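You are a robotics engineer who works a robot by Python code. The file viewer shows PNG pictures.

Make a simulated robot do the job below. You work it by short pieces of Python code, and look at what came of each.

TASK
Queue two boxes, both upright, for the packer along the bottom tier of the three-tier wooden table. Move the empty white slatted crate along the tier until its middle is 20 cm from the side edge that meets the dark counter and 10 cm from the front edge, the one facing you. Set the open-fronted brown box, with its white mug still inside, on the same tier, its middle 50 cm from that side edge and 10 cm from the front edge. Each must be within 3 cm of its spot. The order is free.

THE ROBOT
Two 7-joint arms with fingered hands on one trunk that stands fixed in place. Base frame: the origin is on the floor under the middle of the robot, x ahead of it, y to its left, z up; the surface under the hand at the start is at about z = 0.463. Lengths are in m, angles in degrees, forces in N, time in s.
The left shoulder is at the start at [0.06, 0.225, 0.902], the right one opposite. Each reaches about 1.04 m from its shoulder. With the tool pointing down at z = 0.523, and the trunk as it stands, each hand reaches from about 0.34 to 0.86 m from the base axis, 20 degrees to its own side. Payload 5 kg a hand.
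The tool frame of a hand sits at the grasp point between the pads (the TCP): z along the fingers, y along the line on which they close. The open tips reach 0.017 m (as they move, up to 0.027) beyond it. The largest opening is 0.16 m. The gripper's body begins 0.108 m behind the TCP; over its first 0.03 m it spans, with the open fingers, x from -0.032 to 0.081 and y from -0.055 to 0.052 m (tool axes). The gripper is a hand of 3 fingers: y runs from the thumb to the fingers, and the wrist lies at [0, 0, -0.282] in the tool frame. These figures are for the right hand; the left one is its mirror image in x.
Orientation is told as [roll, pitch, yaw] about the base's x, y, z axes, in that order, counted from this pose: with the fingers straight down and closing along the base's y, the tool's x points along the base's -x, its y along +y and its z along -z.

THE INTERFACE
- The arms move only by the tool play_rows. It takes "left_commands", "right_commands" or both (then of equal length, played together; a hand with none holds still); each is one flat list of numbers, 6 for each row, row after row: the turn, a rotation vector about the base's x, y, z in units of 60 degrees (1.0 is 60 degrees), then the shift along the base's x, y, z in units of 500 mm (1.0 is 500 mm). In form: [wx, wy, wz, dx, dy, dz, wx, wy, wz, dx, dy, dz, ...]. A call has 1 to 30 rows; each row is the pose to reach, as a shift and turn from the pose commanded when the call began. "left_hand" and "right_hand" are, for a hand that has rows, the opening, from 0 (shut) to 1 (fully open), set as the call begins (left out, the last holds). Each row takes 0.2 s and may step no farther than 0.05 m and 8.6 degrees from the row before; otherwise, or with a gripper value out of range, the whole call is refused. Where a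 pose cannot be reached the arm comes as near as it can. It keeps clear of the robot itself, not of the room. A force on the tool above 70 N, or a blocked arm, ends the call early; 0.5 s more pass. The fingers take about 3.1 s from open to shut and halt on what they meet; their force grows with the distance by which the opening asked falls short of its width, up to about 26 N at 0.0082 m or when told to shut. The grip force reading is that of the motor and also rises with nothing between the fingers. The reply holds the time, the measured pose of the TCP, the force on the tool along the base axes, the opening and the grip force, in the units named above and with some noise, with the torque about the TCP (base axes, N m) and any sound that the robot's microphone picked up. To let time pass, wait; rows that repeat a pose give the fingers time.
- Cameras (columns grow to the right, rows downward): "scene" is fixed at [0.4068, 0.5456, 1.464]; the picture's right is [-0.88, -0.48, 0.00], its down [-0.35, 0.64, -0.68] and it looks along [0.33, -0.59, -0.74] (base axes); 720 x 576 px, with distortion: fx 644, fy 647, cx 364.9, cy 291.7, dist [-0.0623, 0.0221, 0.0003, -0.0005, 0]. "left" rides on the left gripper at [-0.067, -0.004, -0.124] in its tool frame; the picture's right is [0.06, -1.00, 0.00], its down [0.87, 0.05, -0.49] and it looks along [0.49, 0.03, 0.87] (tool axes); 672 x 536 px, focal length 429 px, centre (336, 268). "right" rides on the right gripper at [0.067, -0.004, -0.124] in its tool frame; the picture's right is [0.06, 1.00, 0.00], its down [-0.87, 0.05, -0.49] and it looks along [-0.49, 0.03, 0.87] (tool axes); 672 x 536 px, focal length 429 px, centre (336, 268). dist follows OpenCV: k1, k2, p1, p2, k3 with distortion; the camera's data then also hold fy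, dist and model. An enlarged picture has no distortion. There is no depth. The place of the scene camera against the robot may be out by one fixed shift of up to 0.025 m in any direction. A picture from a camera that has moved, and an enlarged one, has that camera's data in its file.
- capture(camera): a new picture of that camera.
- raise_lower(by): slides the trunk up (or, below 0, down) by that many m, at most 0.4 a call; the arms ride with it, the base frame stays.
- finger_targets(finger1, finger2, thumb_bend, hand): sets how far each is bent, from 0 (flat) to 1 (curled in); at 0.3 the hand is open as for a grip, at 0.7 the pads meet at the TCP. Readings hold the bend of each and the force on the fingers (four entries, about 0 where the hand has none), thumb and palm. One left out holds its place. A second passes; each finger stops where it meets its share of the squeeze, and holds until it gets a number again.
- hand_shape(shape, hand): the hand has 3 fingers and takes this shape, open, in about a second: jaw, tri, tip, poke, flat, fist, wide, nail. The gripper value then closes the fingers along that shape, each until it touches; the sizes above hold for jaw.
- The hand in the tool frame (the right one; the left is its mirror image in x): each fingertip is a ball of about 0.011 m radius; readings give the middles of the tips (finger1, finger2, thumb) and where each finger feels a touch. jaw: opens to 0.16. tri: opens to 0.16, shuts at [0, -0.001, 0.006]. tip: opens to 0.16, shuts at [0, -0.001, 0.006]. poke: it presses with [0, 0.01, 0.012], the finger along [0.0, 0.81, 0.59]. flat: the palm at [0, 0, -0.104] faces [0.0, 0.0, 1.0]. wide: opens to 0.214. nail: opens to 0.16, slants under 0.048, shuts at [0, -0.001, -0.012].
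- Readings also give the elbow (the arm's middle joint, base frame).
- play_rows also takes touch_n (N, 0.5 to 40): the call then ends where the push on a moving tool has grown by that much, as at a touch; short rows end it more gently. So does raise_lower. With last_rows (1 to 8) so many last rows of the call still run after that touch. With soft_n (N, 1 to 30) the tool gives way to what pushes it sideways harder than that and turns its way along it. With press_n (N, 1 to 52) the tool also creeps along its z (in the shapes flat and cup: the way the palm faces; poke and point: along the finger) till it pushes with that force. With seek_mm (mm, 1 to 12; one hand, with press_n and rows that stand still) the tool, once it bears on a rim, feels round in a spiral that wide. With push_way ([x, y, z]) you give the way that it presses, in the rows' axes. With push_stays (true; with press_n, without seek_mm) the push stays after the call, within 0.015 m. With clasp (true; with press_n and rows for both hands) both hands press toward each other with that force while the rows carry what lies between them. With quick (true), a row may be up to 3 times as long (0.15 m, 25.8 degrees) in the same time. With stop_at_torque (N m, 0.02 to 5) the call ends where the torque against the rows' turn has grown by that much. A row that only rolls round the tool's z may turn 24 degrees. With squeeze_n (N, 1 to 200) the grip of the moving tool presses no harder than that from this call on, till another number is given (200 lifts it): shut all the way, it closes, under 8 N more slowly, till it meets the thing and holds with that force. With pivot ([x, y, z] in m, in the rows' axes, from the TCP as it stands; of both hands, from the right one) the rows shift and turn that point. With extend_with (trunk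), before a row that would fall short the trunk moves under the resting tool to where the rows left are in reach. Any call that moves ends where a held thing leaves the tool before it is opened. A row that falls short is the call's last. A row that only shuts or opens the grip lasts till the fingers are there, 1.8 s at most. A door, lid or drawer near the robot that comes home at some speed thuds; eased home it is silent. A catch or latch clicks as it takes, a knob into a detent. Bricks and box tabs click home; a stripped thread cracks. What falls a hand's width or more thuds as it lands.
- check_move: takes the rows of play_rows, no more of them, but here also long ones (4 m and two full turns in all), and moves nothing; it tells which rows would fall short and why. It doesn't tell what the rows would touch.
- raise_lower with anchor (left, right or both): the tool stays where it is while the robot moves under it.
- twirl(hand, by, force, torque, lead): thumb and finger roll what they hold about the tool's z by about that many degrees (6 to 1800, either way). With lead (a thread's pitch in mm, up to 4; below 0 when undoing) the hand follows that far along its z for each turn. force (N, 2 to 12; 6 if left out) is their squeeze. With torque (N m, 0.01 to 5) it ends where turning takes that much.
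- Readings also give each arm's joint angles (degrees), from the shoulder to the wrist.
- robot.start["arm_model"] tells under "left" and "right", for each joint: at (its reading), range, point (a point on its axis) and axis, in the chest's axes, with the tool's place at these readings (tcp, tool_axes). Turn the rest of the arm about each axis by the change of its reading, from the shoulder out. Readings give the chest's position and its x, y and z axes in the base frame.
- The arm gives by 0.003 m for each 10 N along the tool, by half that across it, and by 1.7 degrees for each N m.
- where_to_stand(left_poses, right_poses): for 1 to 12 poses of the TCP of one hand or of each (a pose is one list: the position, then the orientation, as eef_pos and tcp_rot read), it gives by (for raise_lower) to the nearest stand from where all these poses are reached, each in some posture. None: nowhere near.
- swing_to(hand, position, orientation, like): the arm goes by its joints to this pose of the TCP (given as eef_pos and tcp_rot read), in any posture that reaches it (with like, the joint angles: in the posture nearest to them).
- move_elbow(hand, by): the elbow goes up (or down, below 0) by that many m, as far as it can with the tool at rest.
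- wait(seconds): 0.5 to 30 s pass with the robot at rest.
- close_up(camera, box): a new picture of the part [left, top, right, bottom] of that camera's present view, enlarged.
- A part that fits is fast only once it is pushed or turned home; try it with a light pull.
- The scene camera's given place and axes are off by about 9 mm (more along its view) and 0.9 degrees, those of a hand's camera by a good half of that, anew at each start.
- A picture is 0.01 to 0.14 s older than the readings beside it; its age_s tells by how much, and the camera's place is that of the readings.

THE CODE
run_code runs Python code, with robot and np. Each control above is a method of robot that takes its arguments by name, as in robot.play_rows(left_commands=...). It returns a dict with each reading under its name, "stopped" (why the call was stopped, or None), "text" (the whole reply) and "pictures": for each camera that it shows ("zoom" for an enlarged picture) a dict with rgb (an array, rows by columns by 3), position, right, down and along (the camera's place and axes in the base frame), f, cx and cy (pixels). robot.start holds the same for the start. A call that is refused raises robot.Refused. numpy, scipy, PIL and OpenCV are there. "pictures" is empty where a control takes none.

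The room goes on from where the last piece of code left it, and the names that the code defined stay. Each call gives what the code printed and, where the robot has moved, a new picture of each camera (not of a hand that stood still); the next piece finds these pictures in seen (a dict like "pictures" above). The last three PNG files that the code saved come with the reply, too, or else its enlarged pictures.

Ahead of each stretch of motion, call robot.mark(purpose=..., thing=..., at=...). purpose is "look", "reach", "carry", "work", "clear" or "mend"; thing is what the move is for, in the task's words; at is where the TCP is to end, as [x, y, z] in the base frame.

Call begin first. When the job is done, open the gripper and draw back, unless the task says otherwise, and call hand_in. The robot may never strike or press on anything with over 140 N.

Request:
begin()

```text
The code runs in /workdir/runs/start0.
clock: 0.0
left_eef_pos: [0.691, 0.124, 1.0284]
left_tcp_rot: [0.1, 0.0, 0.0]
left_ft_force: [0.1, -0.8, 0.6]
left_torque: [0.02, -0.01, 0.0]
left_width: 0.1597
left_grasp_force: 0.1
left_shape: jaw
left_bend: [0.3, 0.3, 0.3]
left_finger forces: [0.0, 0.0, 0.0, 0.0, 0.0, 0.0]
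left_fingertips: [[-0.0146, 0.0913, 0.0058], [0.0144, 0.0906, 0.0062], [0.0006, -0.0917, 0.0052]]
left_joint angles: [-25.0, 54.6, -27.3, 19.1, -57.3, 147.3, 39.0]
left_elbow: [0.3832, 0.1731, 1.1402]
right_eef_pos: [0.5081, -0.3571, 1.0698]
right_tcp_rot: [0.0, 0.0, 0.0]
right_ft_force: [1.2, 0.1, 0.6]
right_torque: [0.0, 0.02, -0.01]
right_width: 0.1598
right_grasp_force: 0.1
right_shape: jaw
right_bend: [0.3, 0.3, 0.3]
right_finger forces: [0.1, 0.0, 0.0, 0.0, 0.0, 0.1]
right_fingertips: [[0.015, 0.0901, 0.0069], [-0.0147, 0.0904, 0.0067], [0.0009, -0.0917, 0.0049]]
right_joint angles: [-0.4, 9.2, 4.4, 74.4, -62.1, 120.6, -129.1]
right_elbow: [0.1628, -0.3539, 1.2699]
trunk travel left (down, up): [-0.29, 0.3]
chest position: [-0.0001, 0.0005, 0.9013]
chest axes: [[1.0, -0.0002, -0.0001], [0.0002, 1.0, 0.0001], [0.0001, -0.0001, 1.0]]
at 0 s; pictures: scene, right, left
```

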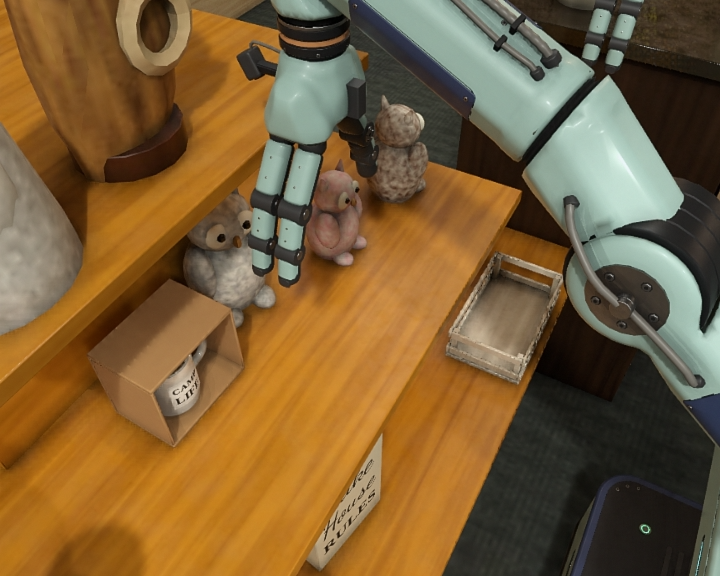

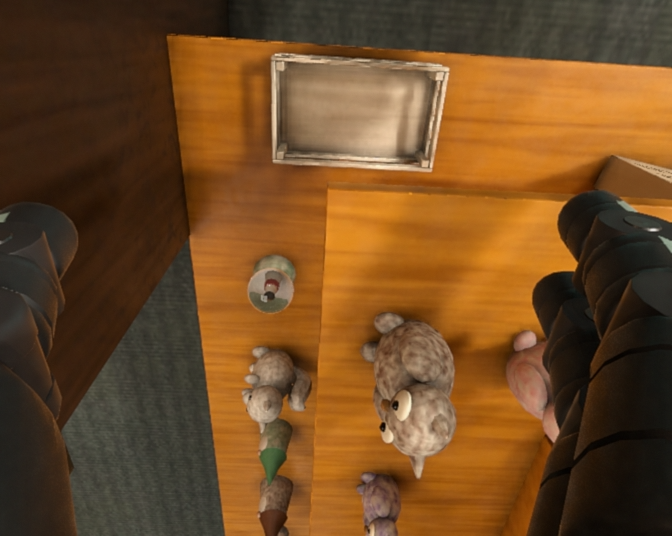

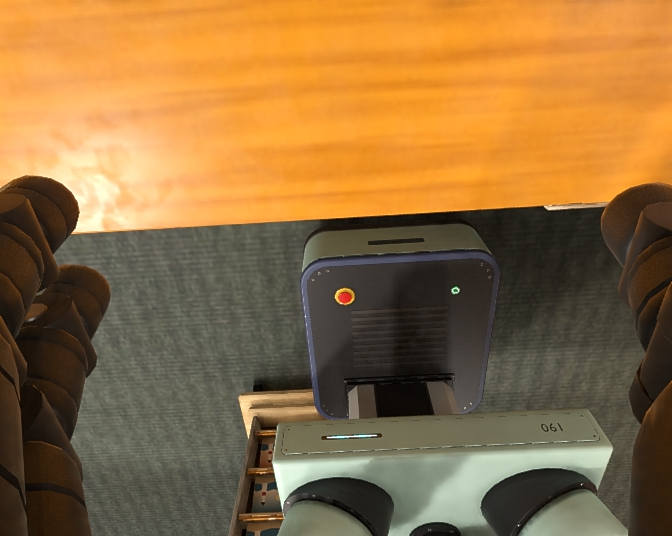

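```python
import numpy as np, cv2
from PIL import Image
S=robot.start
print(S.keys())
for k,p in S['pictures'].items():
    print(k,{a:(b if a!='rgb' else b.shape) for a,b in p.items()})
    Image.fromarray(p['rgb']).save(f'start_{k}.png')
print(S['arm_model'])
print(S['text'])
import os; print(os.getcwd())
```

```text
dict_keys(['stopped', 'text', 'clock', 'left_eef_pos', 'left_tcp_rot', 'left_ft_force', 'left_torque', 'left_width', 'left_grasp_force', 'left_shape', 'left_bend', 'left_finger forces', 'left_fingertips', 'left_joint angles', 'left_elbow', 'right_eef_pos', 'right_tcp_rot', 'right_ft_force', 'right_torque', 'right_width', 'right_grasp_force', 'right_shape', 'right_bend', 'right_finger forces', 'right_fingertips', 'right_joint angles', 'right_elbow', 'trunk travel left (down, up)', 'chest position', 'chest axes', 'pictures', 'arm_model'])
scene {'position': array([0.4068, 0.5456, 1.464 ]), 'right': array([-0.8771, -0.4803,  0.    ]), 'down': array([-0.3531,  0.6447, -0.678 ]), 'along': array([ 0.3256, -0.5947, -0.7351]), 'f': 644.0, 'cx': 364.9, 'cy': 291.7, 'fy': 647.0, 'dist': array([-0.0623,  0.0221,  0.0003, -0.0005,  0.    ]), 'model': 'radial', 'age_s': 0.092, 'rgb': (576, 720, 3)}
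right {'position': array([ 0.4413, -0.3601,  1.1935]), 'right': array([-6.26e-02,  9.98e-01,  6.00e-04]), 'down': array([0.8693, 0.0543, 0.4912]), 'along': array([ 0.4902,  0.0312, -0.8711]), 'f': 428.6, 'cx': 336.0, 'cy': 268.0, 'age_s': 0.076, 'rgb': (536, 672, 3)}
left {'position': array([0.7599, 0.1199, 1.1521]), 'right': array([-6.21e-02, -9.98e-01,  3.00e-04]), 'down': array([-0.869 ,  0.0542,  0.4919]), 'along': array([-0.4909,  0.0303, -0.8707]), 'f': 428.6, 'cx': 336.0, 'cy': 268.0, 'age_s': 0.083, 'rgb': (536, 672, 3)}
{'left': {'at': [-25.01, 54.56, -27.32, 19.13, -57.34, 147.3, 38.97], 'range': [[-129.0, 129.0], [-84.0, 118.0], [-147.0, 147.0], [2.0, 147.0], [-164.0, 164.0], [-164.0, 164.0], [-172.0, 172.0]], 'point': [[0.0599, 0.1663, -0.1604], [0.0599, 0.2249, 0.0001], [0.1489, 0.2099, 0.0799], [0.3822, 0.1724, 0.2372], [0.4707, 0.1575, 0.3163], [0.6903, 0.1243, 0.4078], [0.6903, 0.1243, 0.3378]], 'axis': [[-0.0001, 0.343, 0.9394], [0.4228, 0.8513, -0.3108], [-0.7383, 0.1247, -0.6628], [0.1344, 0.9903, 0.0366], [-0.9141, 0.1381, -0.3812], [-0.6733, 0.5449, 0.4999], [-0.0004, 0.0001, 1.0]], 'slides': [False, False, False, False, False, False, False], 'tcp': [0.6904, 0.1243, 0.1261], 'tool_axes': [[-1.0, 0.0003, -0.0004], [0.0003, 1.0, -0.0001], [0.0004, -0.0001, -1.0]]}, 'right': {'at': [-0.36, 9.24, 4.38, 74.41, -62.11, 120.6, -129.08], 'range': [[-129.0, 129.0], [-84.0, 118.0], [-147.0, 147.0], [2.0, 147.0], [-164.0, 164.0], [-164.0, 164.0], [-172.0, 172.0]], 'point': [[0.0599, -0.1662, -0.1603], [0.0599, -0.2248, 0.0001], [0.0793, -0.2654, 0.1119], [0.1627, -0.3551, 0.3679], [0.2704, -0.365, 0.4189], [0.5084, -0.3561, 0.4505], [0.5084, -0.3561, 0.3805]], 'axis': [[0.0001, 0.3428, -0.9394], [-0.0064, 0.9394, 0.3428], [0.1606, -0.3374, 0.9276], [-0.0818, 0.932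, 0.3532], [0.9906, 0.037, 0.1318], [0.5463, 0.672, -0.4999], [0.0003, 0.0001, -1.0]], 'slides': [False, False, False, False, False, False, False], 'tcp': [0.5085, -0.356, 0.1688], 'tool_axes': [[-1.0, 0.0005, -0.0003], [0.0005, 1.0, 0.0001], [0.0003, 0.0001, -1.0]]}}
clock: 0.0
left_eef_pos: [0.691, 0.124, 1.0284]
left_tcp_rot: [0.1, 0.0, 0.0]
left_ft_force: [0.1, -0.8, 0.6]
left_torque: [0.02, -0.01, 0.0]
left_width: 0.1597
left_grasp_force: 0.1
left_shape: jaw
left_bend: [0.3, 0.3, 0.3]
left_finger forces: [0.0, 0.0, 0.0, 0.0, 0.0, 0.0]
left_fingertips: [[-0.0146, 0.0913, 0.0058], [0.0144, 0.0906, 0.0062], [0.0006, -0.0917, 0.0052]]
left_joint angles: [-25.0, 54.6, -27.3, 19.1, -57.3, 147.3, 39.0]
left_elbow: [0.3832, 0.1731, 1.1402]
right_eef_pos: [0.5081, -0.3571, 1.0698]
right_tcp_rot: [0.0, 0.0, 0.0]
right_ft_force: [1.2, 0.1, 0.6]
right_torque: [0.0, 0.02, -0.01]
right_width: 0.1598
right_grasp_force: 0.1
right_shape: jaw
right_bend: [0.3, 0.3, 0.3]
right_finger forces: [0.1, 0.0, 0.0, 0.0, 0.0, 0.1]
right_fingertips: [[0.015, 0.0901, 0.0069], [-0.0147, 0.0904, 0.0067], [0.0009, -0.0917, 0.0049]]
right_joint angles: [-0.4, 9.2, 4.4, 74.4, -62.1, 120.6, -129.1]
right_elbow: [0.1628, -0.3539, 1.2699]
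trunk travel left (down, up): [-0.29, 0.3]
chest position: [-0.0001, 0.0005, 0.9013]
chest axes: [[1.0, -0.0002, -0.0001], [0.0002, 1.0, 0.0001], [0.0001, -0.0001, 1.0]]
/workdir/runs/start0
at 0 s; pictures: start_scene.png, start_right.png, start_left.png
```

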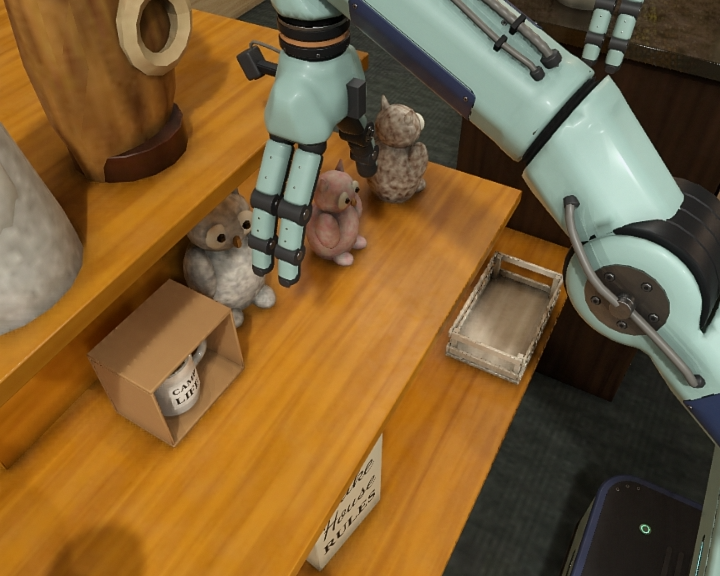

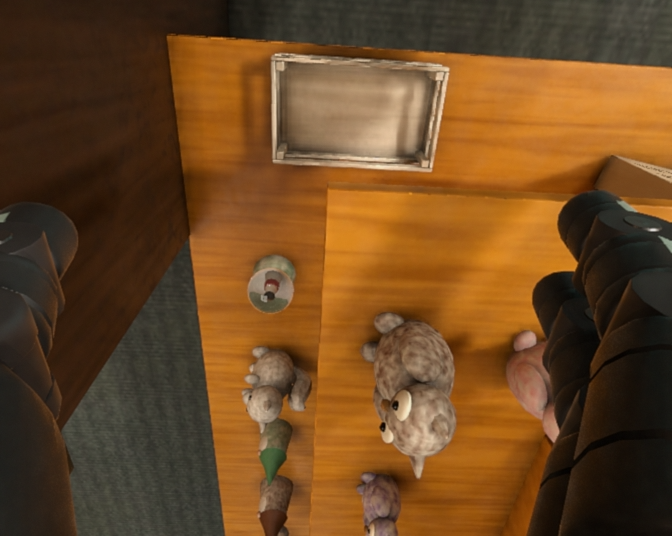

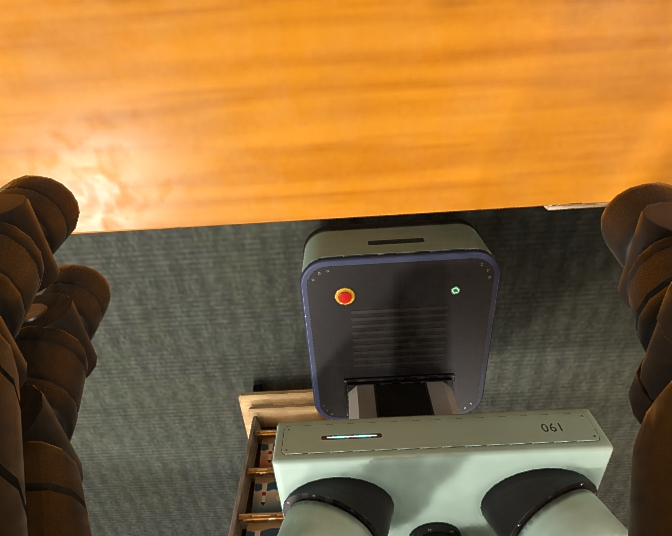

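```python
Z={}
def zoom(name,cam,box):
    r=robot.close_up(camera=cam,box=box)
    p=r['pictures']['zoom']; Z[name]=p
    Image.fromarray(p['rgb']).save(name+'.png')
    print(name,{a:(b if a!='rgb' else b.shape) for a,b in p.items()})
    return p
zoom('s_box','scene',[70,260,290,460])
zoom('s_crate','scene',[420,180,620,400])
zoom('r_crate','right',[150,10,470,230])
```

```text
s_box {'position': array([0.4068, 0.5456, 1.464 ]), 'right': array([-0.8771, -0.4803,  0.    ]), 'down': array([-0.3531,  0.6447, -0.678 ]), 'along': array([ 0.3256, -0.5947, -0.7351]), 'f': 1843.9, 'cx': 895.8, 'cy': 91.5, 'age_s': 0.092, 'rgb': (579, 720, 3)}
s_crate {'position': array([0.4068, 0.5456, 1.464 ]), 'right': array([-0.8771, -0.4803,  0.    ]), 'down': array([-0.3531,  0.6447, -0.678 ]), 'along': array([ 0.3256, -0.5947, -0.7351]), 'f': 1682.2, 'cx': -49.3, 'cy': 293.9, 'age_s': 0.092, 'rgb': (579, 720, 3)}
r_crate {'position': array([ 0.4413, -0.3601,  1.1935]), 'right': array([-6.26e-02,  9.98e-01,  6.00e-04]), 'down': array([0.8693, 0.0543, 0.4912]), 'along': array([ 0.4902,  0.0312, -0.8711]), 'f': 900.1, 'cx': 390.6, 'cy': 562.8, 'age_s': 0.076, 'rgb': (536, 672, 3)}
at 0 s; pictures: s_box.png, s_crate.png, r_crate.png
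```

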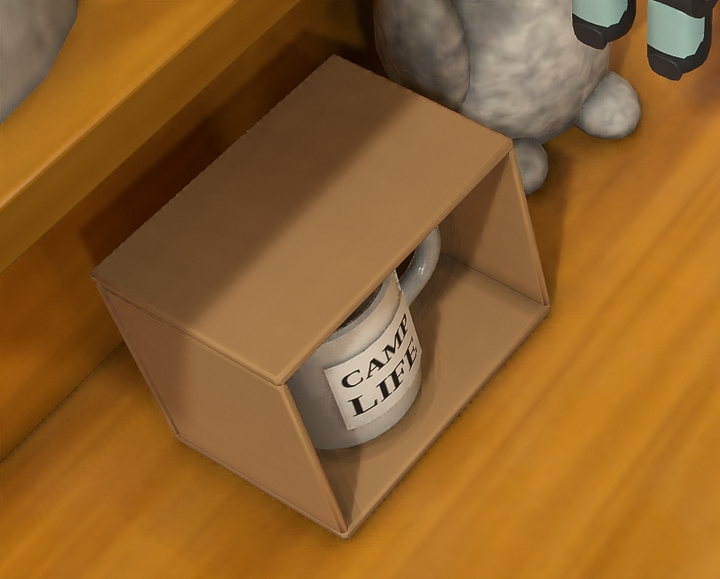

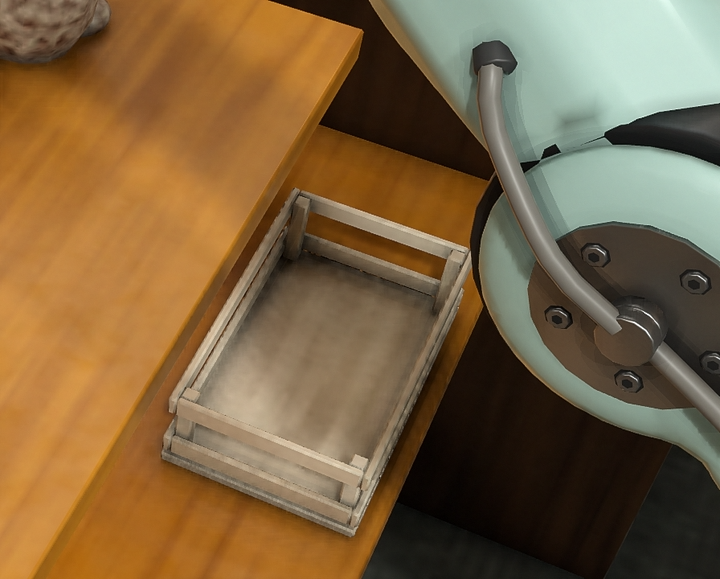

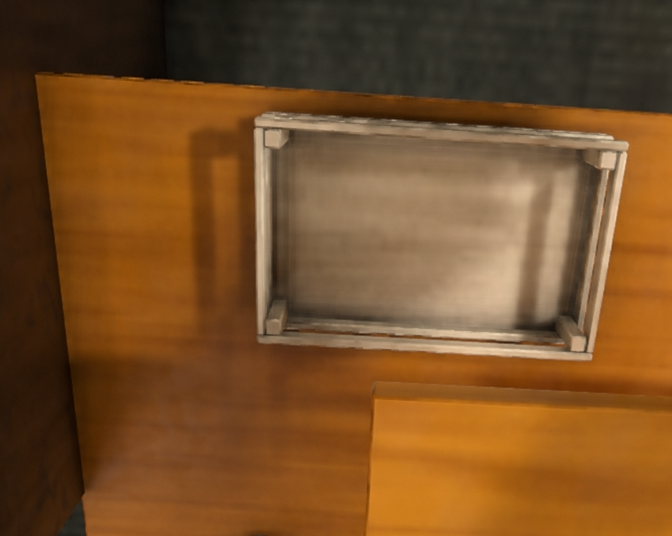

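```python
def ray(p,u,v):
    if 'dist' in p and p.get('dist') is not None:
        K=np.array([[p['f'],0,p['cx']],[0,p.get('fy',p['f']),p['cy']],[0,0,1]])
        x,y=cv2.undistortPoints(np.array([[[u,v]]],float),K,np.array(p['dist']))[0,0]
    else:
        x=(u-p['cx'])/p['f']; y=(v-p['cy'])/p.get('fy',p['f'])
    d=x*np.array(p['right'])+y*np.array(p['down'])+np.array(p['along'])
    return np.array(p['position']),d/np.linalg.norm(d)
def onz(p,u,v,z):
    o,d=ray(p,u,v); return o+d*(z-o[2])/d[2]
def tri(*obs):
    A=np.zeros((3,3));b=np.zeros(3);R=[]
    for p,u,v in obs:
        o,d=ray(p,u,v);M=np.eye(3)-np.outer(d,d);A+=M;b+=M@o;R.append((o,M))
    X=np.linalg.solve(A,b)
    return X,[round(float(np.linalg.norm(M@(X-o))),4) for o,M in R]
def proj(p,X):
    d=np.array(X)-p['position'];x=d@p['right']/(d@p['along']);y=d@p['down']/(d@p['along'])
    if 'dist' in p:
        k1,k2,p1,p2,k3=p['dist'];r=x*x+y*y;f=1+k1*r+k2*r*r+k3*r**3
        x,y=x*f+2*p1*x*y+p2*(r+2*x*x),y*f+p1*(r+2*y*y)+2*p2*x*y
    return np.array([p['f']*x+p['cx'],p.get('fy',p['f'])*y+p['cy']])
np.set_printoptions(precision=4,suppress=True)
sc=Z['s_crate'];rc=Z['r_crate'];sb=Z['s_box']
P0=S['pictures']
print('mid corner',tri((sc,362,31),(rc,374,398)))
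print('crate top far-back',tri((sc,295,189),(rc,258,343)))
print('crate top far-front',tri((sc,472,249),(rc,255,118)))
print('crate top near-back',tri((sc,169,402),(rc,592,359)))
print('crate top near-front',tri((sc,366,478),(rc,629,143)))
print('crate bot near-front',tri((sc,353,536),(rc,612,135)))
for z in (0.45,0.463,0.475):
    print(z,'bottom corner',onz(rc,36,74,z),onz(rc,672,112,z),onz(rc,84,494,z),onz(P0['right'],672,66,z),onz(P0['right'],223,530,z))
    print('   scene',onz(sc,320,124,z),onz(sc,490,180,z),onz(sc,362,578,z),onz(P0['scene'],441,575,z),onz(sc,353,536,z),onz(sc,162,458,z))
```

```text
mid corner (array([ 0.5909, -0.3589,  0.7636]), [0.001, 0.001])
crate top far-back (array([ 0.6345, -0.447 ,  0.5261]), [0.0001, 0.0001])
crate top far-front (array([ 0.4862, -0.4472,  0.5282]), [0.0031, 0.0031])
crate top near-back (array([ 0.6329, -0.1955,  0.5261]), [0.0017, 0.0017])
crate top near-front (array([ 0.4853, -0.1968,  0.5291]), [0.0028, 0.0028])
crate bot near-front (array([ 0.4834, -0.1945,  0.4648]), [0.0014, 0.0014])
0.45 bottom corner [ 0.4693 -0.6158  0.45  ] [ 0.4648 -0.1497  0.45  ] [ 0.8054 -0.6161  0.45  ] [0.4625 0.1715 0.45  ] [ 1.793  -0.6189  0.45  ]
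   scene [ 0.6634 -0.6184  0.45  ] [ 0.5073 -0.6201  0.45  ] [ 0.4683 -0.1744  0.45  ] [0.4696 0.1867 0.45  ] [ 0.486  -0.2055  0.45  ] [ 0.6358 -0.2038  0.45  ]
0.463 bottom corner [ 0.4688 -0.6114  0.463 ] [ 0.4644 -0.1534  0.463 ] [ 0.799  -0.6116  0.463 ] [0.4621 0.1622 0.463 ] [ 1.7694 -0.6143  0.463 ]
   scene [ 0.6601 -0.6035  0.463 ] [ 0.506  -0.6052  0.463 ] [ 0.4675 -0.1651  0.463 ] [0.4688 0.1913 0.463 ] [ 0.485  -0.1959  0.463 ] [ 0.6329 -0.1942  0.463 ]
0.475 bottom corner [ 0.4683 -0.6072  0.475 ] [ 0.464  -0.1568  0.475 ] [ 0.7932 -0.6075  0.475 ] [0.4618 0.1536 0.475 ] [ 1.7476 -0.6102  0.475 ]
   scene [ 0.6571 -0.5897  0.475 ] [ 0.5048 -0.5914  0.475 ] [ 0.4668 -0.1566  0.475 ] [0.4681 0.1956 0.475 ] [ 0.484 -0.187  0.475] [ 0.6302 -0.1853  0.475 ]
at 0 s; pictures: none, as the robot has not moved
```

```python
zm=0.7636
print('mid front edge',onz(P0['scene'],521,191,zm),onz(P0['scene'],381,425,zm),onz(P0['scene'],290,575,zm),onz(sc,30,578,zm))
print('mid front left cam',onz(P0['left'],75,233,zm),onz(P0['left'],545,206,zm))
print('mid front right cam',onz(P0['right'],328,189,zm),onz(P0['right'],560,201,zm),onz(P0['right'],311,530,zm))
b=[onz(sb,346,539,zm),onz(sb,551,311,zm),onz(sb,176,438,zm)]
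print('box bottom',b, np.linalg.norm(b[0]-b[1]),np.linalg.norm(b[0]-b[2]))
for h in (0.12,0.13,0.14,0.15):
    print(h,[onz(sb,*uv,zm+h) for uv in [(279,381),(513,143),(92,274),(334,55)]])
zoom('s_sign','scene',[270,400,450,576])
zoom('r_sign','right',[552,120,672,240])
zoom('s_top','scene',[0,0,400,480])
```

```text
mid front edge [ 0.5928 -0.3594  0.7636] [0.5914 0.1666 0.7636] [0.591  0.3747 0.7636] [0.592  0.1264 0.7636]
mid front left cam [0.597  0.3901 0.7636] [ 0.5967 -0.0716  0.7636]
mid front right cam [ 0.5893 -0.359   0.7636] [ 0.5872 -0.1132  0.7636] [ 1.2134 -0.3554  0.7636]
box bottom [array([0.7972, 0.3159, 0.7636]), array([0.7911, 0.178 , 0.7636]), array([0.8954, 0.3133, 0.7636])] 0.1380235854928965 0.0982159282548808
0.12 [array([0.7955, 0.3161, 0.8836]), array([0.79  , 0.1785, 0.8836]), array([0.8937, 0.313 , 0.8836]), array([0.8892, 0.1747, 0.8836])]
0.13 [array([0.7888, 0.32  , 0.8936]), array([0.7834, 0.1848, 0.8936]), array([0.8853, 0.317 , 0.8936]), array([0.8809, 0.1811, 0.8936])]
0.14 [array([0.7821, 0.324 , 0.9036]), array([0.7768, 0.1911, 0.9036]), array([0.8769, 0.321 , 0.9036]), array([0.8726, 0.1875, 0.9036])]
0.15 [array([0.7754, 0.3279, 0.9136]), array([0.7702, 0.1974, 0.9136]), array([0.8686, 0.325 , 0.9136]), array([0.8643, 0.1939, 0.9136])]
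s_sign {'position': array([0.4068, 0.5456, 1.464 ]), 'right': array([-0.8771, -0.4803,  0.    ]), 'down': array([-0.3531,  0.6447, -0.678 ]), 'along': array([ 0.3256, -0.5947, -0.7351]), 'f': 2087.0, 'cx': 375.7, 'cy': -349.9, 'age_s': 0.092, 'rgb': (579, 720, 3)}
r_sign {'position': array([ 0.4413, -0.3601,  1.1935]), 'right': array([-0.0626,  0.998 ,  0.0006]), 'down': array([0.8693, 0.0543, 0.4912]), 'along': array([ 0.4902,  0.0312, -0.8711]), 'f': 1914.5, 'cx': -828.8, 'cy': 661.1, 'age_s': 0.076, 'rgb': (536, 672, 3)}
s_top {'position': array([0.4068, 0.5456, 1.464 ]), 'right': array([-0.8771, -0.4803,  0.    ]), 'down': array([-0.3531,  0.6447, -0.678 ]), 'along': array([ 0.3256, -0.5947, -0.7351]), 'f': 760.2, 'cx': 442.8, 'cy': 352.4, 'age_s': 0.092, 'rgb': (579, 720, 3)}
at 0 s; pictures: s_sign.png, r_sign.png, s_top.png
```

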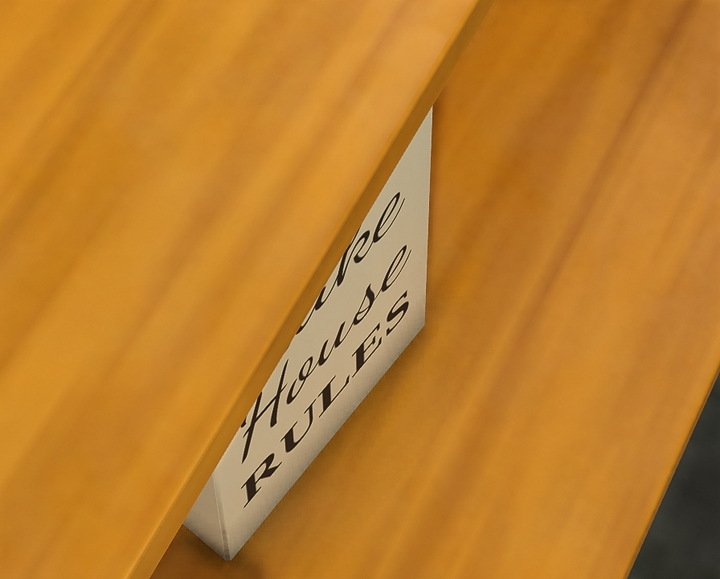

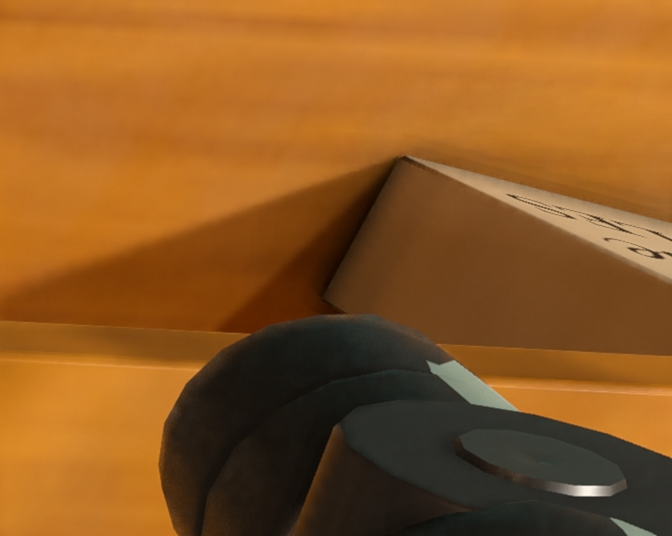

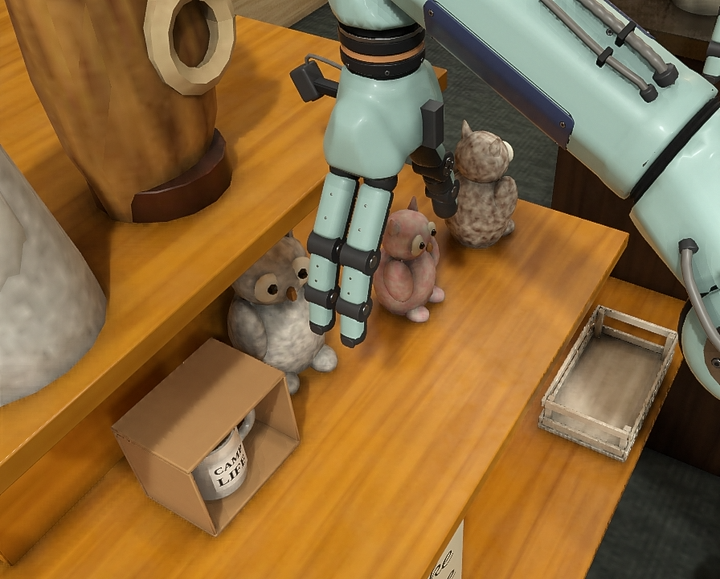

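```python
ss=Z['s_sign'];rs=Z['r_sign'];st=Z['s_top']
print('sign',onz(ss,229,560,.463),onz(ss,424,324,.463),onz(ss,184,524,.463),onz(rs,403,156,.463),onz(rs,324,298,.463))
print(tri((ss,424,324),(rs,403,156)))
for z in (1.0,1.03,1.064,1.09):
    print('top',z,onz(st,0,457,z),onz(st,322,172,z),onz(st,447,70,z),onz(st,236,16,z), 'under',onz(st,0,492,z-.025))
print('riser foot',onz(st,10,563,zm),onz(st,113,470,zm))
print('owl feet',onz(sb,608,110,zm+.015),onz(sb,527,165,zm+.015),onz(sb,500,100,zm+.05),onz(sb,440,60,zm+0.07))
print('mug',onz(sb,365,440,zm+.004),onz(sb,420,385,zm+.004),onz(sb,315,447,zm+.004))
print('riser right cam',onz(P0['right'],503,530,zm),onz(P0['right'],545,437,zm))
zoom('s_owl','scene',[150,140,330,340])
zoom('s_edge','scene',[0,300,200,500])
zoom('l_edge','left',[500,150,672,260])
```

```text
sign [0.6334 0.2738 0.463 ] [0.6075 0.1284 0.463 ] [0.6605 0.2699 0.463 ] [0.6024 0.1211 0.463 ] [0.6593 0.1112 0.463 ]
(array([0.6064, 0.1258, 0.4563]), [0.0024, 0.0024])
top 1.0 [0.8481 0.4189 1.    ] [0.8502 0.0031 1.    ] [ 0.8407 -0.2579  1.    ] [ 1.1752 -0.2535  1.    ] under [0.8458 0.4338 0.975 ]
top 1.03 [0.8196 0.4271 1.03  ] [0.8216 0.0382 1.03  ] [ 0.8127 -0.206   1.03  ] [ 1.1255 -0.2019  1.03  ] under [0.8188 0.4407 1.005 ]
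top 1.064 [0.7873 0.4364 1.064 ] [0.7891 0.0779 1.064 ] [ 0.7809 -0.1471  1.064 ] [ 1.0692 -0.1433  1.064 ] under [0.7883 0.4484 1.039 ]
top 1.09 [0.7625 0.4435 1.09  ] [0.7642 0.1083 1.09  ] [ 0.7566 -0.1021  1.09  ] [ 1.0261 -0.0985  1.09  ] under [0.765  0.4544 1.065 ]
riser foot [0.9586 0.4373 0.7636] [0.95   0.3066 0.7636]
owl feet [0.8308 0.0714 0.7786] [0.8447 0.1203 0.7786] [0.8581 0.1151 0.8136] [0.8847 0.1213 0.8336]
mug [0.8193 0.2757 0.7676] [0.8163 0.2415 0.7676] [0.8361 0.2889 0.7676]
riser right cam [ 1.1926 -0.0186  0.7636] [ 0.9508 -0.0177  0.7636]
s_owl {'position': array([0.4068, 0.5456, 1.464 ]), 'right': array([-0.8771, -0.4803,  0.    ]), 'down': array([-0.3531,  0.6447, -0.678 ]), 'along': array([ 0.3256, -0.5947, -0.7351]), 'f': 1854.6, 'cx': 722.6, 'cy': 439.1, 'age_s': 0.092, 'rgb': (579, 720, 3)}
s_edge {'position': array([0.4068, 0.5456, 1.464 ]), 'right': array([-0.8771, -0.4803,  0.    ]), 'down': array([-0.3531,  0.6447, -0.678 ]), 'along': array([ 0.3256, -0.5947, -0.7351]), 'f': 1828.8, 'cx': 1065.3, 'cy': -23.6, 'age_s': 0.092, 'rgb': (579, 720, 3)}
l_edge {'position': array([0.7599, 0.1199, 1.1521]), 'right': array([-0.0621, -0.998 ,  0.0003]), 'down': array([-0.869 ,  0.0542,  0.4919]), 'along': array([-0.4909,  0.0303, -0.8707]), 'f': 1674.6, 'cx': -640.7, 'cy': 514.1, 'age_s': 0.083, 'rgb': (536, 672, 3)}
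at 0 s; pictures: s_owl.png, s_edge.png, l_edge.png
```

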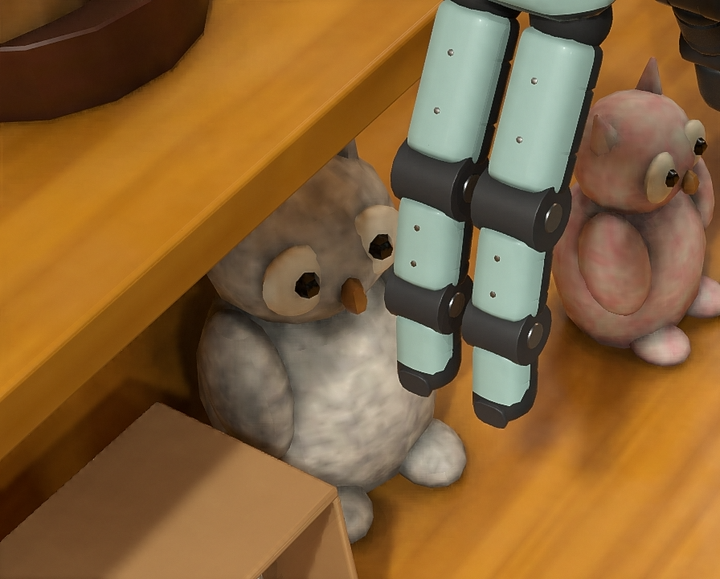

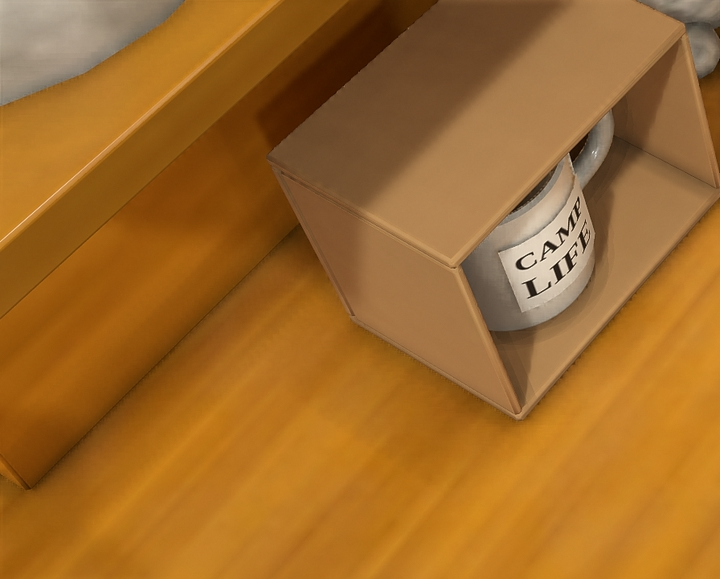

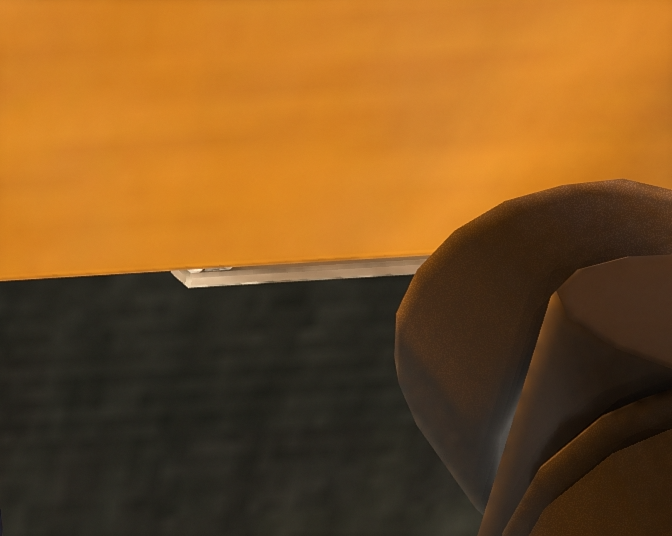

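```python
def onx(p,u,v,x):
    o,d=ray(p,u,v); return o+d*(x-o[0])/d[0]
def ony(p,u,v,y):
    o,d=ray(p,u,v); return o+d*(y-o[1])/d[1]
so=Z['s_owl']
L0=np.array(S['left_eef_pos'])
for uv in [(553,219),(536,338),(492,410),(578,20)]:
    print(uv,[onx(so,*uv,x)-L0 for x in (0.663,0.676)])
zoom('s_hand','scene',[230,20,400,300])
zoom('s_slat','scene',[435,315,535,395])
zoom('s_counter','scene',[440,0,720,220])
print(robot.where_to_stand(right_poses=[[0.56,-0.199,0.521,0,-20,0],[0.566,-0.289,0.521,0,-20,0]],left_poses=[[0.82,0.2455,0.85,0,-55,0],[0.543,-0.111,0.55,0,-55,0],[0.48,-0.111,0.7,0,-55,0]])['text'])
```

```text
(553, 219) [array([-0.028 ,  0.0626,  0.061 ]), array([-0.015 ,  0.0444,  0.042 ])]
(536, 338) [array([-0.028 ,  0.0776,  0.0226]), array([-0.015 ,  0.0601,  0.0017])]
(492, 410) [array([-0.028 ,  0.1043,  0.014 ]), array([-0.015 ,  0.0883, -0.0074])]
(578, 20) [array([-0.028 ,  0.0415,  0.1209]), array([-0.015 ,  0.0222,  0.105 ])]
s_hand {'position': array([0.4068, 0.5456, 1.464 ]), 'right': array([-0.8771, -0.4803,  0.    ]), 'down': array([-0.3531,  0.6447, -0.678 ]), 'along': array([ 0.3256, -0.5947, -0.7351]), 'f': 1319.9, 'cx': 463.5, 'cy': 561.5, 'age_s': 0.092, 'rgb': (579, 720, 3)}
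s_slat {'position': array([0.4068, 0.5456, 1.464 ]), 'right': array([-0.8771, -0.4803,  0.    ]), 'down': array([-0.3531,  0.6447, -0.678 ]), 'along': array([ 0.3256, -0.5947, -0.7351]), 'f': 4591.1, 'cx': -500.4, 'cy': -162.2, 'age_s': 0.092, 'rgb': (579, 720, 3)}
s_counter {'position': array([0.4068, 0.5456, 1.464 ]), 'right': array([-0.8771, -0.4803,  0.    ]), 'down': array([-0.3531,  0.6447, -0.678 ]), 'along': array([ 0.3256, -0.5947, -0.7351]), 'f': 1597.5, 'cx': -186.6, 'cy': 747.7, 'age_s': 0.092, 'rgb': (579, 720, 3)}
by: 0.0
at 0 s; pictures: scene, s_hand.png, s_slat.png, s_counter.png
```

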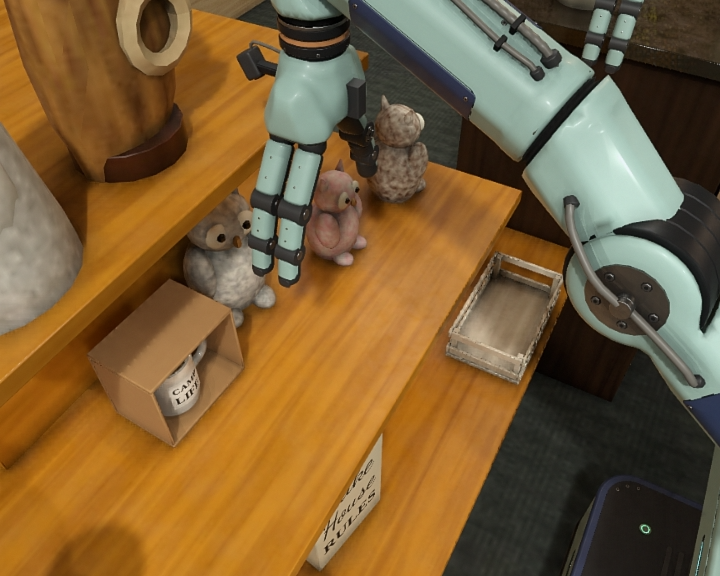

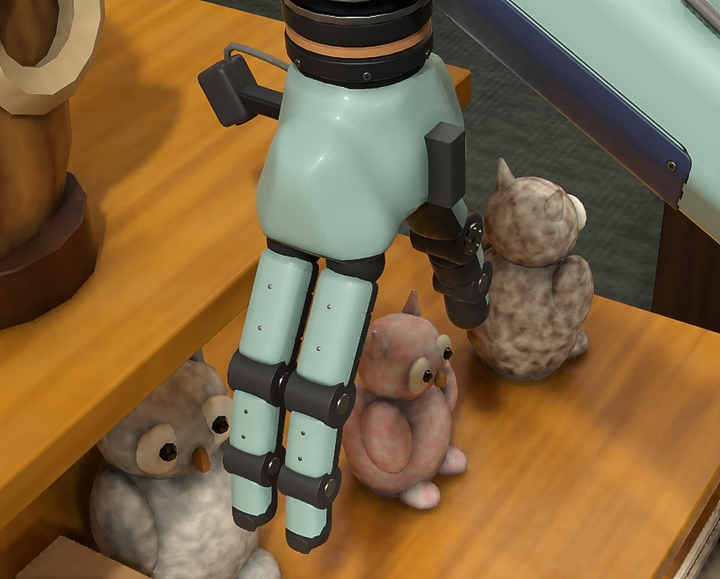

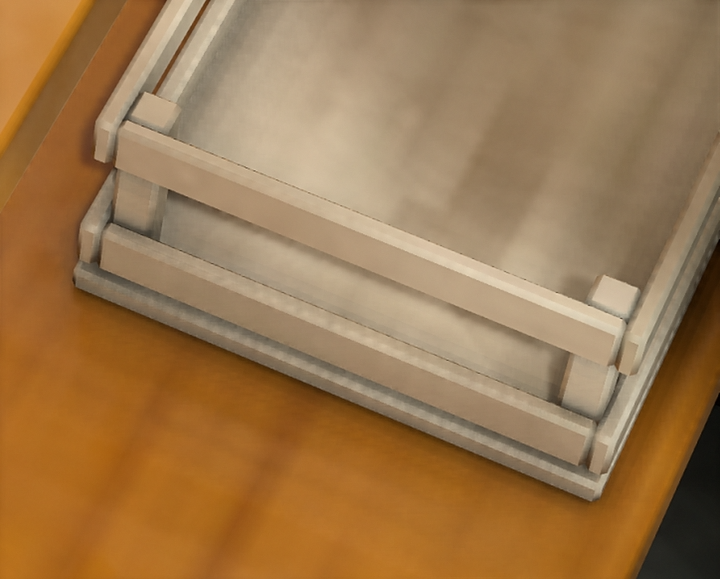

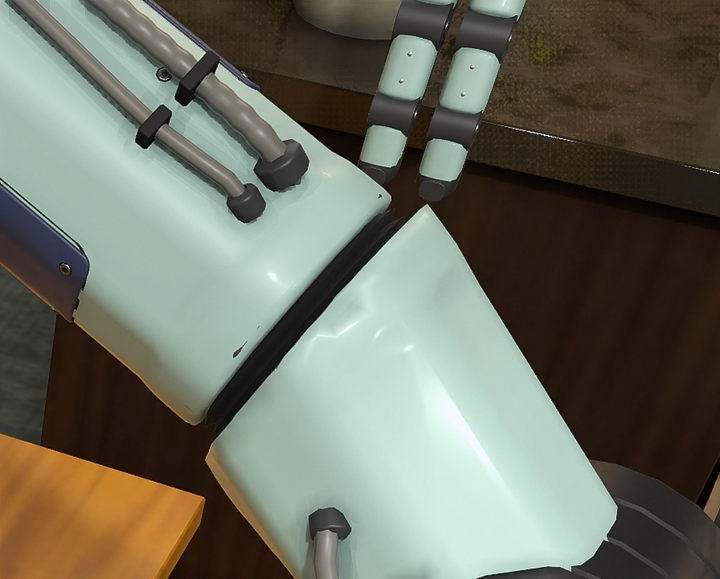

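```python
zoom('s_midc','scene',[470,160,560,232])
zoom('s_topc','scene',[325,25,415,97])
zoom('s_tope','scene',[0,330,100,410])
from scipy.spatial.transform import Rotation as Rot
R0=np.diag([-1.,1,-1])
def Rtool(rpy): return Rot.from_euler('xyz',rpy,degrees=True).as_matrix()@R0
RP=np.array(S['right_eef_pos'])
def tool_pt(u,v,xt):
    X=onx(P0['right'],u,v,RP[0]-xt); return R0.T@(X-RP)
for nm,xt,pts in [('thumb',0,[(45,235),(77,235),(63,275),(63,310),(52,330),(58,400),(68,460),(75,535)]),('far',-0.015,[(560,295),(533,295),(543,340),(552,400),(558,440),(545,470),(530,533)]),('near',0.015,[(592,222),(560,222),(578,270),(597,325),(590,370),(570,450),(560,533)])]:
    print(nm,[tool_pt(u,v,xt)[1:] for u,v in pts])
sl=Z['s_slat']
print('slat',[ony(sl,u,v,-0.197) for u,v in [(370,232),(367,272),(345,333),(343,372),(335,400)]], onz(sl,372,216,.528),onz(sl,370,232,.528))
```

```text
s_midc {'position': array([0.4068, 0.5456, 1.464 ]), 'right': array([-0.8771, -0.4803,  0.    ]), 'down': array([-0.3531,  0.6447, -0.678 ]), 'along': array([ 0.3256, -0.5947, -0.7351]), 'f': 5070.5, 'cx': -829.5, 'cy': 1044.1, 'age_s': 0.092, 'rgb': (579, 720, 3)}
s_topc {'position': array([0.4068, 0.5456, 1.464 ]), 'right': array([-0.8771, -0.4803,  0.    ]), 'down': array([-0.3531,  0.6447, -0.678 ]), 'along': array([ 0.3256, -0.5947, -0.7351]), 'f': 5073.3, 'cx': 319.0, 'cy': 2114.3, 'age_s': 0.092, 'rgb': (579, 720, 3)}
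s_tope {'position': array([0.4068, 0.5456, 1.464 ]), 'right': array([-0.8771, -0.4803,  0.    ]), 'down': array([-0.3531,  0.6447, -0.678 ]), 'along': array([ 0.3256, -0.5947, -0.7351]), 'f': 4440.2, 'cx': 2564.1, 'cy': -257.0, 'age_s': 0.092, 'rgb': (579, 720, 3)}
thumb [array([-0.0963,  0.0067]), array([-0.0865,  0.008 ]), array([-0.0771, -0.0177]), array([-0.0681, -0.0343]), array([-0.0662, -0.0424]), array([-0.0531, -0.0635]), array([-0.0443, -0.0763]), array([-0.0369, -0.0884])]
far [array([0.0858, 0.0104]), array([0.0752, 0.0094]), array([ 0.0675, -0.0173]), array([ 0.059 , -0.0427]), array([ 0.0548, -0.0554]), array([ 0.0481, -0.0635]), array([ 0.0393, -0.0773])]
near [array([0.0865, 0.0094]), array([0.0748, 0.0077]), array([ 0.0642, -0.0257]), array([ 0.056 , -0.0502]), array([ 0.0469, -0.0645]), array([ 0.0346, -0.0821]), array([ 0.0275, -0.0942])]
slat [array([ 0.5588, -0.197 ,  0.5295]), array([ 0.5572, -0.197 ,  0.5136]), array([ 0.5593, -0.197 ,  0.4859]), array([ 0.5575, -0.197 ,  0.4697]), array([ 0.5579, -0.197 ,  0.4567])] [ 0.5605 -0.2033  0.528 ] [ 0.559  -0.1982  0.528 ]
at 0 s; pictures: s_midc.png, s_topc.png, s_tope.png
```

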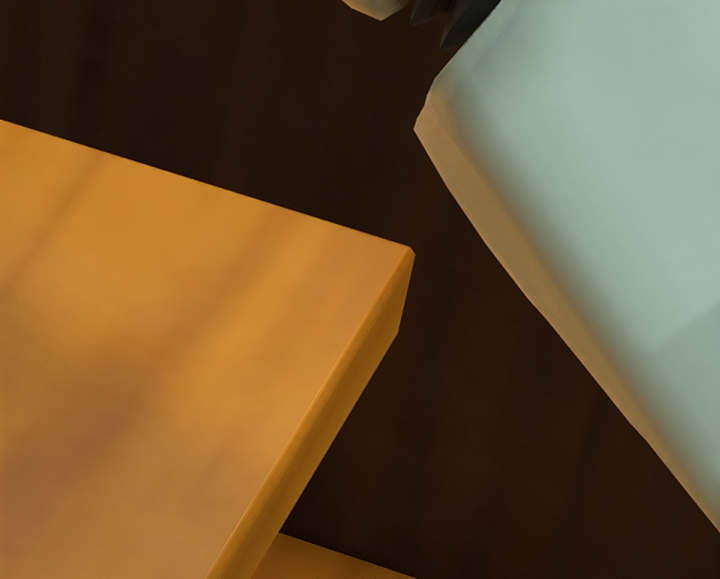

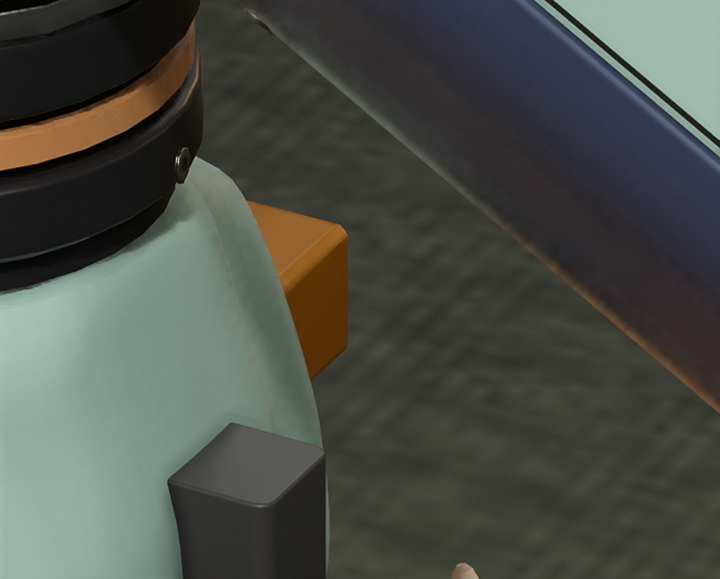

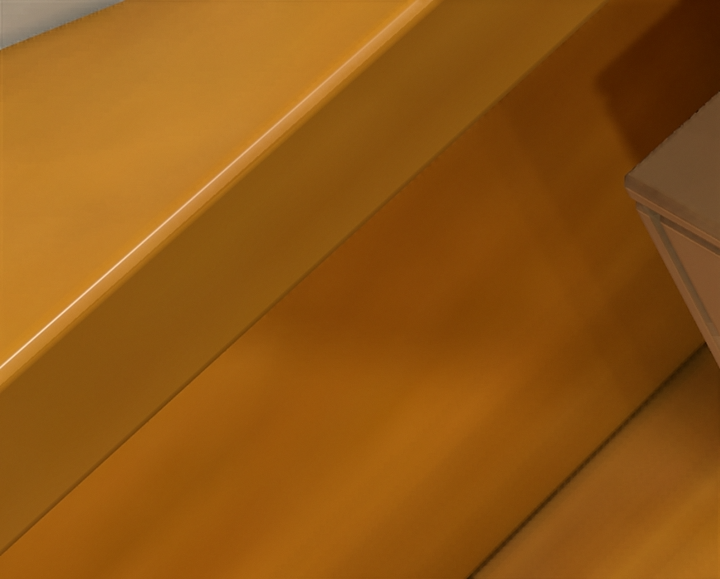

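```python
mc=Z['s_midc'];tc=Z['s_topc']
a=onz(mc,414,247,zm); b_=ony(mc,398,334,a[1]); print(a,b_,a[2]-b_[2])
for z in (1.0,1.03,1.064,1.09):
    a=onz(tc,346,225,z); b_=ony(tc,348,349,a[1]); print(z,a,a[2]-b_[2])

state={'left':(np.array(S['left_eef_pos']),Rtool([0,0,0])),'right':(np.array(S['right_eef_pos']),Rtool([0,0,0]))}
from scipy.interpolate import CubicSpline, PchipInterpolator
def path(hand,way,n,ease=True):
    """way: list of (pos, rpy); smooth path from the commanded pose, n rows"""
    p0,Ra=state[hand]
    Ps=[p0]+[np.array(w[0],float) for w in way]
    Ws=[np.zeros(3)]+[Rot.from_matrix(Rtool(w[1])@Ra.T).as_rotvec() for w in way]
    Ps=np.array(Ps);Ws=np.array(Ws)
    d=np.maximum(np.linalg.norm(np.diff(Ps,axis=0),axis=1)/0.05,np.degrees(np.linalg.norm(np.diff(Ws,axis=0),axis=1))/8.6)
    s=np.r_[0,np.cumsum(d)];s/=s[-1]
    f=PchipInterpolator(s,np.c_[Ws,Ps-p0]) if len(way)>1 else (lambda t: np.outer(t,np.r_[Ws[1],Ps[1]-p0]))
    t=np.arange(1,n+1)/n
    if ease:
        k=0.25; v=np.minimum(1,np.minimum((t-0.5/n)/k,(1-t+0.5/n)/k)); v=0.15+0.85*np.sin(v*np.pi/2)**2; t=np.cumsum(v)/v.sum()
    Q=f(np.clip(t,0,1))
    st_=np.diff(np.r_[np.zeros((1,6)),Q],axis=0)
    info=(round(float(np.linalg.norm(st_[:,3:],axis=1).max()),4),round(float(np.degrees(np.linalg.norm(st_[:,:3],axis=1).max())),2))
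    rows=np.c_[np.degrees(Q[:,:3])/60,Q[:,3:]/0.5]
    return rows.flatten().tolist(),(Ps[-1],Rtool(way[-1][1])),info
def show(r,h):
    for k in ('eef_pos','tcp_rot','ft_force','torque','width','grasp_force','bend','finger forces','fingertips','joint angles','elbow'):
        print(h,k,r.get(f'{h}_{k}'))
    print('stopped',r['stopped'],'chest',r.get('chest position'))
def go(hand,way,n,ease=True,grip=None,**kw):
    rows,end,info=path(hand,way,n,ease)
    a={f'{hand}_commands':rows}
    if grip is not None:a[f'{hand}_hand']=grip
    r=robot.play_rows(**a,**kw)
    state[hand]=end if not r['stopped'] else (np.array(r[f'{hand}_eef_pos']),Rtool(r[f'{hand}_tcp_rot']))
    print(info);print(r['text']);return r
def chk(hand,way,n,ease=True):
    rows,end,info=path(hand,way,n,ease)
    print(info,robot.check_move(**{f'{hand}_commands':rows})['text'])
chk('right',[([0.49,-0.24,0.80],[0,-15,0]),([0.531,-0.200,0.60],[0,-20,0]),([0.56,-0.200,0.521],[0,-20,0]),([0.566,-0.29,0.521],[0,-20,0])],24)
chk('left',[([0.69,0.22,0.98],[0,-35,0]),([0.77,0.2455,0.93],[0,-45,0]),([0.835,0.2455,0.865],[0,-45,0]),([0.70,0.2,0.90],[0,-45,0]),([0.49,-0.02,0.88],[0,-45,0]),([0.48,-0.11,0.68],[0,-45,0]),([0.558,-0.111,0.565],[0,-45,0])],30,False)
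```

```text
[ 0.5918 -0.3613  0.7636] [ 0.591  -0.3613  0.7394] 0.02416133600014314
1.0 [ 0.8418 -0.2594  1.    ] 0.02502450648275334
1.03 [ 0.8137 -0.2074  1.03  ] 0.023406542701540856
1.064 [ 0.7818 -0.1484  1.064 ] 0.021572850416166744
1.09 [ 0.7574 -0.1033  1.09  ] 0.02017061513911589
(0.0455, 1.99) every row is in reach
right fingertips at the last pose, as now bent (base frame): [[0.555, -0.199, 0.51], [0.583, -0.199, 0.52], [0.568, -0.381, 0.517]]
(0.0512, 8.42) left hand would fall short: row 27, 28, 29, 30 (row 27: joint 5, 7 at its end (1 is at the shoulder); short by 0.038 m and 1.0 degrees; another posture of the arm reaches the last pose; with extend_with the robot looks for a place from which the rows are in reach)
left fingertips at the last pose, as now bent (base frame): [[0.572, -0.02, 0.571], [0.551, -0.02, 0.55], [0.561, -0.203, 0.561]]
at 0 s; pictures: scene
```

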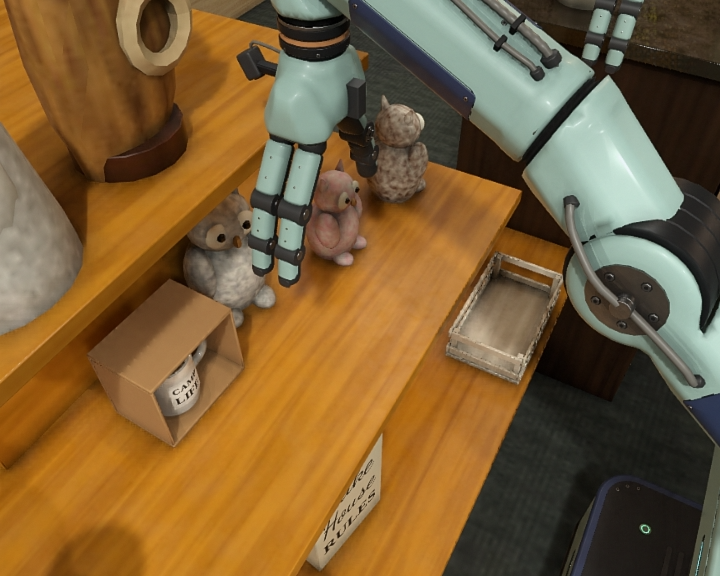

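```python
for sgn in (1,-1):
    for pit in (35,):
        # yaw 180 flips the pitch sign in rpy
        def O(yaw,p): 
            M=Rot.from_euler('y',-p,degrees=True)*Rot.from_euler('z',yaw,degrees=True)
            return M.as_euler('xyz',degrees=True).tolist()
        def rows_abs(hand,poses):
            p0,Ra=state[hand];out=[];prev=np.zeros(3)
            for p,o in poses:
                w=Rot.from_matrix(Rtool(o)@Ra.T).as_rotvec()
                n=np.linalg.norm(w)
                if n>1e-6:
                    w2=w*(1-2*np.pi/n)
                    if np.linalg.norm(w2-prev)<np.linalg.norm(w-prev): w=w2
                prev=w
                out+=list(np.degrees(w)/60)+list((np.array(p)-p0)/0.5)
            return out
        poses=[([0.68,0.16,1.02],O(sgn*60,10)),([0.68,0.2,1.0],O(sgn*120,22)),([0.73,0.2455,0.97],O(sgn*180,pit)),([0.833,0.2455,0.871],O(180,pit)),([0.72,0.2,0.90],O(180,pit)),([0.5,0.0,0.90],O(180,pit)),([0.48,-0.09,0.8],O(180,pit)),([0.49,-0.11,0.65],O(180,pit)),([0.556,-0.111,0.571],O(180,pit))]
        r=robot.check_move(left_commands=rows_abs('left',poses))
        print(sgn,pit,r['text'])
print(O(180,35), r.keys())
```

```text
1 35 left hand would fall short: row 4, 5, 6, 7, 8, 9 (row 4: joint 3, 7 at its end (1 is at the shoulder); short by 0.131 m and 0.0 degrees; another posture of the arm reaches the last pose; with extend_with the robot looks for a place from which the rows are in reach)
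left fingertips at the last pose, as now bent (base frame): [[0.547, -0.202, 0.557], [0.571, -0.202, 0.574], [0.558, -0.019, 0.566]]
-1 35 every row is in reach
left fingertips at the last pose, as now bent (base frame): [[0.547, -0.202, 0.557], [0.571, -0.202, 0.574], [0.558, -0.019, 0.566]]
[0.0, 35.000000000000014, 180.0] dict_keys(['stopped', 'text', 'every row is in reach', 'left fingertips at the last pose, as now bent (base frame)', 'pictures'])
at 0 s; pictures: scene
```

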